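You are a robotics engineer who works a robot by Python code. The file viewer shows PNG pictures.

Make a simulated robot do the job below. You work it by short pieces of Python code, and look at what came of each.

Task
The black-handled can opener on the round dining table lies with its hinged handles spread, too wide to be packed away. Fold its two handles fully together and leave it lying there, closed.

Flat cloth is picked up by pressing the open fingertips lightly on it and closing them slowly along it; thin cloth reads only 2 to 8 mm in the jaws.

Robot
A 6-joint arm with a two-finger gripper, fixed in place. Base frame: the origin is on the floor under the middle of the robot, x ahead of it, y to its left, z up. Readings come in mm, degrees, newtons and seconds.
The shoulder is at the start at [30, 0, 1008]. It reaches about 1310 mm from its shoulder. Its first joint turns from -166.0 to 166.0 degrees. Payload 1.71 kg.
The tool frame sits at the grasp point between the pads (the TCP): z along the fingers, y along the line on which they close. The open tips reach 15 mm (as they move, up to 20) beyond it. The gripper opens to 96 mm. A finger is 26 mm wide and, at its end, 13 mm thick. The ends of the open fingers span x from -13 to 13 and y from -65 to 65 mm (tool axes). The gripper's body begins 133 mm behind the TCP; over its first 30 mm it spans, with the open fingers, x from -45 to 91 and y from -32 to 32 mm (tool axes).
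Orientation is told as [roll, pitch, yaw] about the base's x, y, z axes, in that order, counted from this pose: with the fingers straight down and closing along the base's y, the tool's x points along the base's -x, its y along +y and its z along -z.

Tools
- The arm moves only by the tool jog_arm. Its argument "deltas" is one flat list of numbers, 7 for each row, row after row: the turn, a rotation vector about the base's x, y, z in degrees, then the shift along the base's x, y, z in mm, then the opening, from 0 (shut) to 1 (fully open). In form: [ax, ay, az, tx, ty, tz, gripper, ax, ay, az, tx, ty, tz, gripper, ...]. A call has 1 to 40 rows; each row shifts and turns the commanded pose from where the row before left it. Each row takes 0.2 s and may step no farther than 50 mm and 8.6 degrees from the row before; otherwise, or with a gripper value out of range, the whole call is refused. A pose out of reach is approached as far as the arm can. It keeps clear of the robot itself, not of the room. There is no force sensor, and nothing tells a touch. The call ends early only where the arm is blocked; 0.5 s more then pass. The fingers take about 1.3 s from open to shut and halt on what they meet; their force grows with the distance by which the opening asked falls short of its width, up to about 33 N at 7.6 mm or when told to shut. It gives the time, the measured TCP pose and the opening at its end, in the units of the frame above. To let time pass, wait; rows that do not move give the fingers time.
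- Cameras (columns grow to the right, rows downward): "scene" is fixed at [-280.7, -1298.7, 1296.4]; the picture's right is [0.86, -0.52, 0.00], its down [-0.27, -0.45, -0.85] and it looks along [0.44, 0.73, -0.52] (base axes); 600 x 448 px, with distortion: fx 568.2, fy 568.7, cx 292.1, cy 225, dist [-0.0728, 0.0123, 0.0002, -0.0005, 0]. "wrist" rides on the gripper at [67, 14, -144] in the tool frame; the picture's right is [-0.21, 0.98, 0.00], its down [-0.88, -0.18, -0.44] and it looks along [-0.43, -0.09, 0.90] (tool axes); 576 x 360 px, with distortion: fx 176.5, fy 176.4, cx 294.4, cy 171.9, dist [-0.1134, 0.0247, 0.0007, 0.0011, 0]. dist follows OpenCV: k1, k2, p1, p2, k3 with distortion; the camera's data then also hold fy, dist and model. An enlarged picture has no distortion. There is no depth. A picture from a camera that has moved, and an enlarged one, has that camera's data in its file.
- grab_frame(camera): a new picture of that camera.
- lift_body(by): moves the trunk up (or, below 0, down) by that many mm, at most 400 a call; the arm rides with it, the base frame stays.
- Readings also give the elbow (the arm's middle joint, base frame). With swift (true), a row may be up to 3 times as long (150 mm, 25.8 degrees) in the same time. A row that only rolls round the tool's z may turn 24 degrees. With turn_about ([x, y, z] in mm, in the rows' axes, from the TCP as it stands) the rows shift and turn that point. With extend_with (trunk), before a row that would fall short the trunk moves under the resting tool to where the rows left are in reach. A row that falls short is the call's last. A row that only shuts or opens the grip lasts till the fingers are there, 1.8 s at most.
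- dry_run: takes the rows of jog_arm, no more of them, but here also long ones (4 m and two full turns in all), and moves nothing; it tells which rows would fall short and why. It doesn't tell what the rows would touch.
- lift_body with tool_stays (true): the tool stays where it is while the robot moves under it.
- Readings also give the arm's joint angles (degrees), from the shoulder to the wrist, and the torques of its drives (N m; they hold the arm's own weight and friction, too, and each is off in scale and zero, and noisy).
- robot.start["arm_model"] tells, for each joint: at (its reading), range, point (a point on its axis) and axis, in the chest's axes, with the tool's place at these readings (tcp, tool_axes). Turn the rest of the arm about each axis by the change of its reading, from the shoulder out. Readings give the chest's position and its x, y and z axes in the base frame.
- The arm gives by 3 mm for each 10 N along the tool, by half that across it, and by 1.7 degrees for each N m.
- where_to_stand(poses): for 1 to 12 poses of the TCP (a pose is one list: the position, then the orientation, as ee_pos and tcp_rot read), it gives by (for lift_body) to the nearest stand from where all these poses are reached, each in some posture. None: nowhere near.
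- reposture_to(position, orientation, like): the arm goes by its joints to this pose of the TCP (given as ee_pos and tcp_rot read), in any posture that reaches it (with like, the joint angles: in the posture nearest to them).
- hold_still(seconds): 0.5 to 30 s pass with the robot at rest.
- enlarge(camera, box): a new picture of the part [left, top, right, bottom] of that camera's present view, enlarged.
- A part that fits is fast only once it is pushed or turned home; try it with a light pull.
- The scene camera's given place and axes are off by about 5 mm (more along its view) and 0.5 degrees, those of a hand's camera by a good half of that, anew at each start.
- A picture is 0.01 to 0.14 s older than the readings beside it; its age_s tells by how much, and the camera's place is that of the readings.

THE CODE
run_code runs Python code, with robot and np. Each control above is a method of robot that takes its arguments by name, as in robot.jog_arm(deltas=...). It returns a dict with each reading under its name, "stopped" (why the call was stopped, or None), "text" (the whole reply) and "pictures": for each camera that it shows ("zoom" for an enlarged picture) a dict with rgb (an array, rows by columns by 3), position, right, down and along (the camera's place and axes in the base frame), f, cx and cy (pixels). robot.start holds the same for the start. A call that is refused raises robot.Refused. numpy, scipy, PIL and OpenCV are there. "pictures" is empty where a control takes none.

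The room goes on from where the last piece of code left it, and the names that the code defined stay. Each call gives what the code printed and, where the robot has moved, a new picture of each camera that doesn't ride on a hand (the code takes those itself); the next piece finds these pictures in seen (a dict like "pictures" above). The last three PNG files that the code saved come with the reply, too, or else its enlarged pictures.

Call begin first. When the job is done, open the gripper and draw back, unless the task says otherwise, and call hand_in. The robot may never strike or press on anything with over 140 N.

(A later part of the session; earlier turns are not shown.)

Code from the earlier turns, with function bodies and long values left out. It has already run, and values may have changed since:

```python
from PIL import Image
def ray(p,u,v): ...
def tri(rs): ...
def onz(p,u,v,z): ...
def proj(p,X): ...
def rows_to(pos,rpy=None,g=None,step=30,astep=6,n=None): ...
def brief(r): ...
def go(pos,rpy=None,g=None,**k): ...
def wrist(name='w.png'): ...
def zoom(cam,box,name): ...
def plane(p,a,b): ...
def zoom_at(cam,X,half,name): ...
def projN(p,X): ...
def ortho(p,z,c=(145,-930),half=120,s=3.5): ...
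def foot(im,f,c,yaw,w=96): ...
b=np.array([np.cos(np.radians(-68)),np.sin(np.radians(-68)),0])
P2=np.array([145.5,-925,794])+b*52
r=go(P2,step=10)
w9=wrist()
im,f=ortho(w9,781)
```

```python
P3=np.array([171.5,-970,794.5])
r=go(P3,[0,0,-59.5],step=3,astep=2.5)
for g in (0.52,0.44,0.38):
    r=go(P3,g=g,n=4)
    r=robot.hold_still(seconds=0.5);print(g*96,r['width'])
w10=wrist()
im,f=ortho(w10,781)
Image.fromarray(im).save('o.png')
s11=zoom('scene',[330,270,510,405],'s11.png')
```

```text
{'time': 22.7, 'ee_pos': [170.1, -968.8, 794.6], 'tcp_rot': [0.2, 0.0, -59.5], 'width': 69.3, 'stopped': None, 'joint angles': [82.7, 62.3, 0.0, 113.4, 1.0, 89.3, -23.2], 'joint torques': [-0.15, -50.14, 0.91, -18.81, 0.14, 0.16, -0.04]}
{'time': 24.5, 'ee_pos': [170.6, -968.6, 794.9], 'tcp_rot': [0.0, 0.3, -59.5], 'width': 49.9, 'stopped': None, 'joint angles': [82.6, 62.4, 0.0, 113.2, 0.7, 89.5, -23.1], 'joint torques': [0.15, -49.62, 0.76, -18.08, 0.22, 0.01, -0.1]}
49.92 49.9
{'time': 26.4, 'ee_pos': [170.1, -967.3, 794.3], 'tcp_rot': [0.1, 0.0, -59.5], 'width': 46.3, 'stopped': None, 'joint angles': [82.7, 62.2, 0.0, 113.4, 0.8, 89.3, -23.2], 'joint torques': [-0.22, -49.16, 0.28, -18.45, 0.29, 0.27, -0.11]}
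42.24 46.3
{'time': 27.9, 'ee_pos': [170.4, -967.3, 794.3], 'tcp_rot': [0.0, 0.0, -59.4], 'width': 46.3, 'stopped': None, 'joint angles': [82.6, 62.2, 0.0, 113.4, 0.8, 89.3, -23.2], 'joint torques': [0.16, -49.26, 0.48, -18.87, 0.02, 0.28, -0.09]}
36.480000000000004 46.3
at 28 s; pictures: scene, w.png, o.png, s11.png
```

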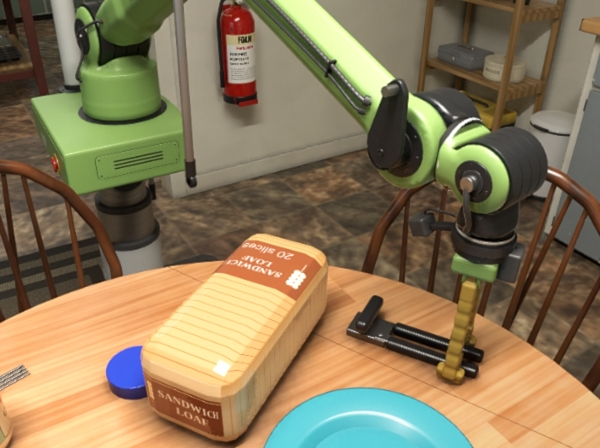

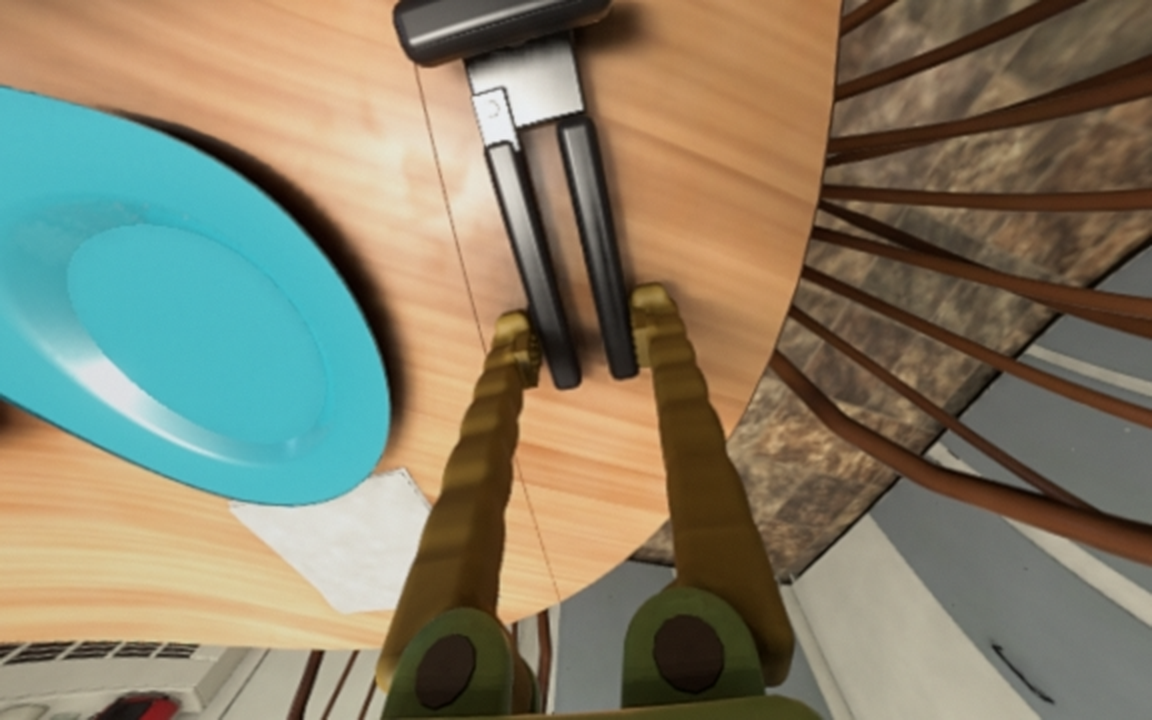

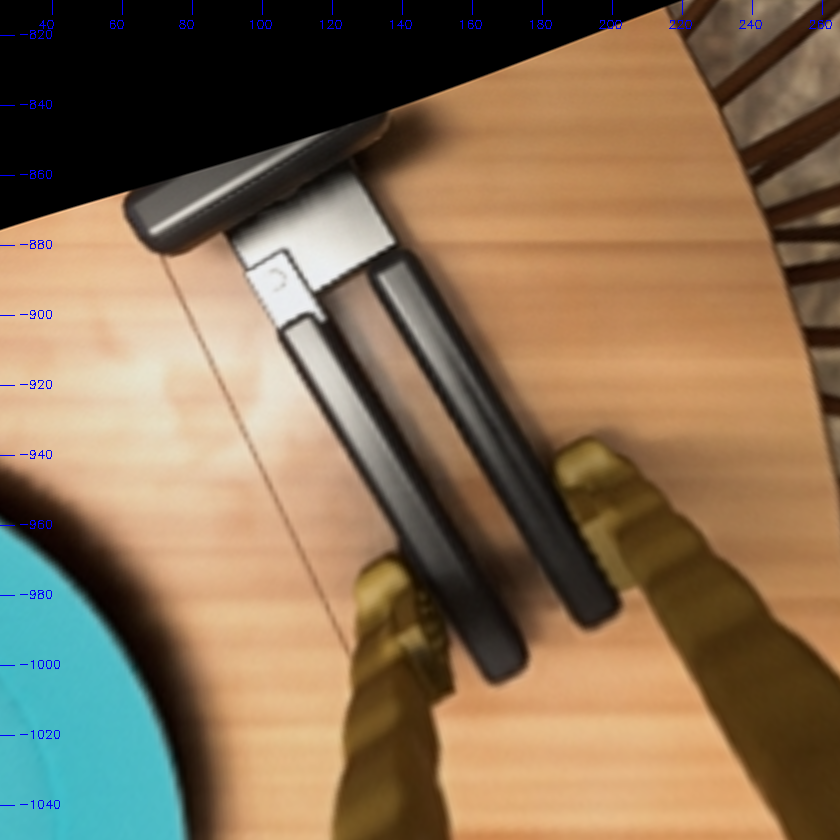

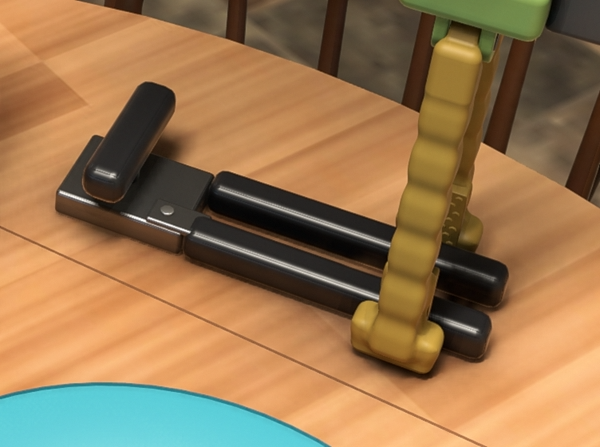

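```python
r=go(P3,g=0.75,n=8)
r=go(P3+[0,0,55],step=12)
r=go([150,-930,870],g=1.0,step=15)
robot.hold_still(seconds=3)
z11=zoom_at('wrist',[140,-920,785],130,'z11.png')
w11=robot.grab_frame(camera='wrist')['pictures']['wrist']
im,f=ortho(w11,781)
Image.fromarray(im).save('o.png')
s12=zoom('scene',[330,270,510,405],'s12.png')
```

```text
{'time': 30.6, 'ee_pos': [170.7, -968.4, 794.6], 'tcp_rot': [-0.1, 0.2, -59.4], 'width': 71.9, 'stopped': None, 'joint angles': [82.6, 62.3, 0.0, 113.3, 0.8, 89.4, -23.2], 'joint torques': [0.26, -50.05, 0.28, -18.42, 0.09, 0.12, 0.01]}
{'time': 32.0, 'ee_pos': [169.0, -968.7, 847.8], 'tcp_rot': [-0.1, 0.2, -59.4], 'width': 71.9, 'stopped': None, 'joint angles': [82.7, 59.3, 0.0, 109.1, 0.8, 89.4, -23.3], 'joint torques': [0.68, -50.07, 0.58, -18.39, 0.06, -0.06, -0.08]}
{'time': 33.2, 'ee_pos': [147.7, -928.2, 869.5], 'tcp_rot': [-0.2, 0.1, -59.4], 'width': 96.2, 'stopped': None, 'joint angles': [83.7, 52.6, 0.0, 112.9, 0.6, 89.3, -24.3], 'joint torques': [0.77, -46.59, 0.37, -18.6, -0.05, 0.12, -0.04]}
at 36 s; pictures: scene, z11.png, o.png, s12.png
```

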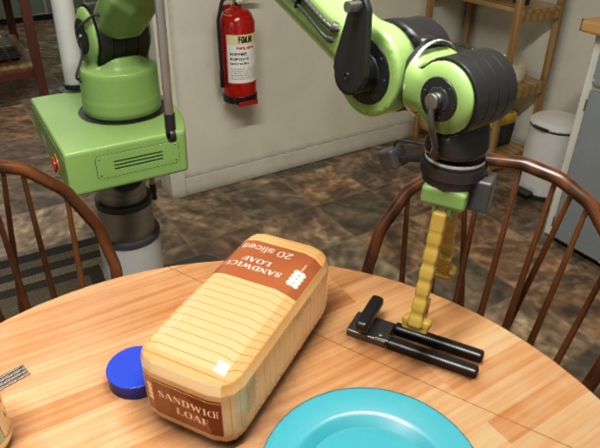

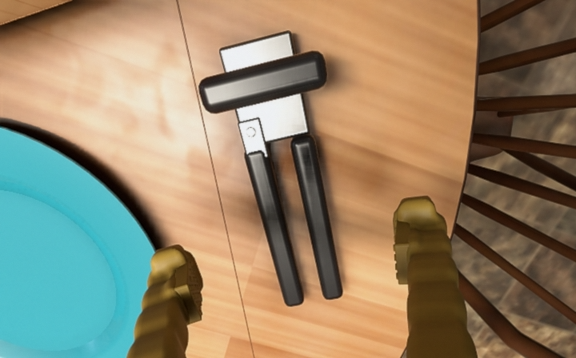

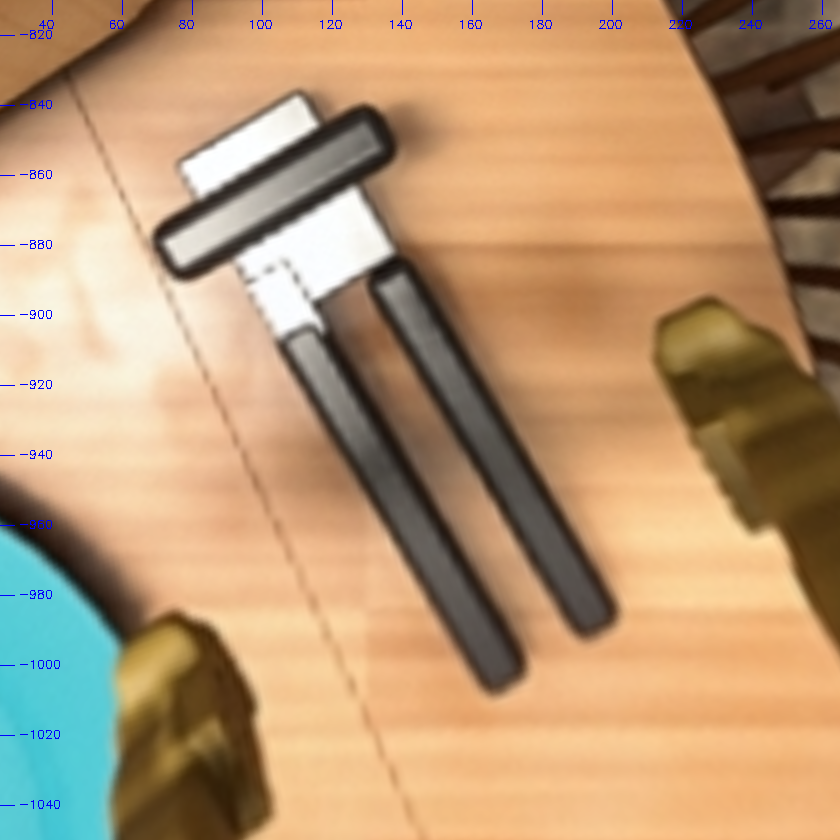

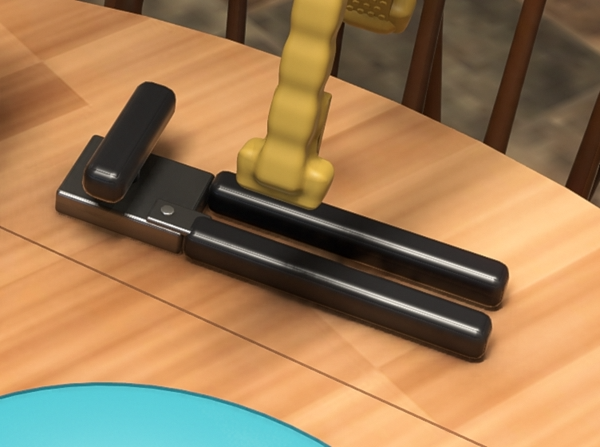

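```python
r=go([130,-900,1050],step=25)
w12=wrist()
r=go([40,-720,1070],step=25)
robot.hold_still(seconds=2)
s13=zoom('scene',[330,270,510,405],'s13.png')
```

```text
{'time': 38.2, 'ee_pos': [128.9, -900.2, 1048.5], 'tcp_rot': [-0.2, 0.2, -59.4], 'width': 96.2, 'stopped': None, 'joint angles': [84.9, 41.8, 0.0, 98.6, 0.6, 89.4, -25.5], 'joint torques': [0.1, -44.12, 0.33, -19.64, 0.01, 0.12, -0.02]}
{'time': 40.4, 'ee_pos': [40.5, -718.9, 1069.0], 'tcp_rot': [-0.2, 0.1, -59.4], 'width': 96.2, 'stopped': None, 'joint angles': [90.7, 19.7, 0.0, 109.1, 0.7, 89.4, -31.4], 'joint torques': [-0.39, -30.56, 0.72, -19.36, -0.04, 0.06, -0.02]}
at 42 s; pictures: scene, w.png, s13.png
```

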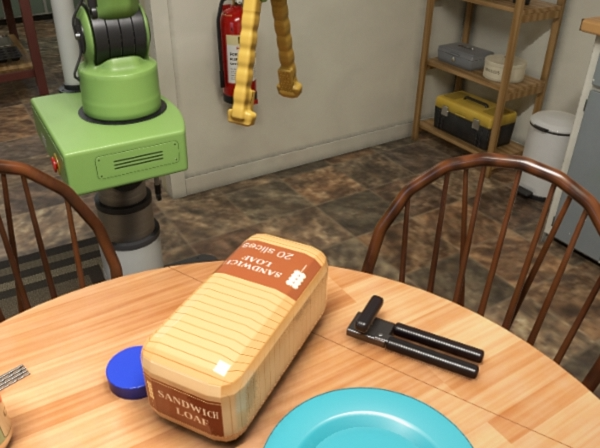

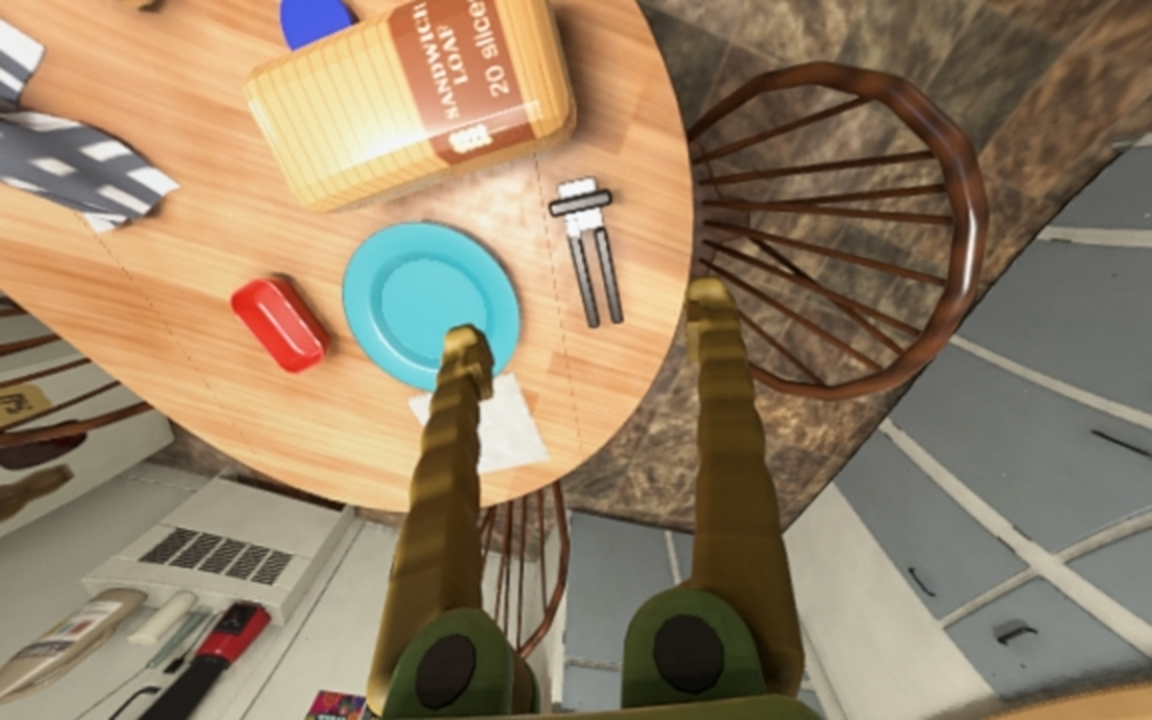

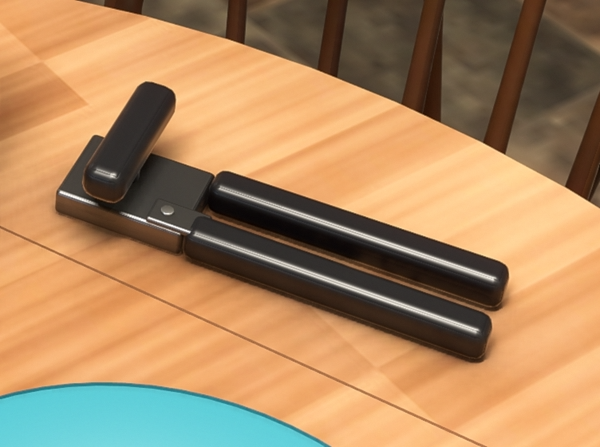

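Request:
hand_in()

```text
Handed in.
```

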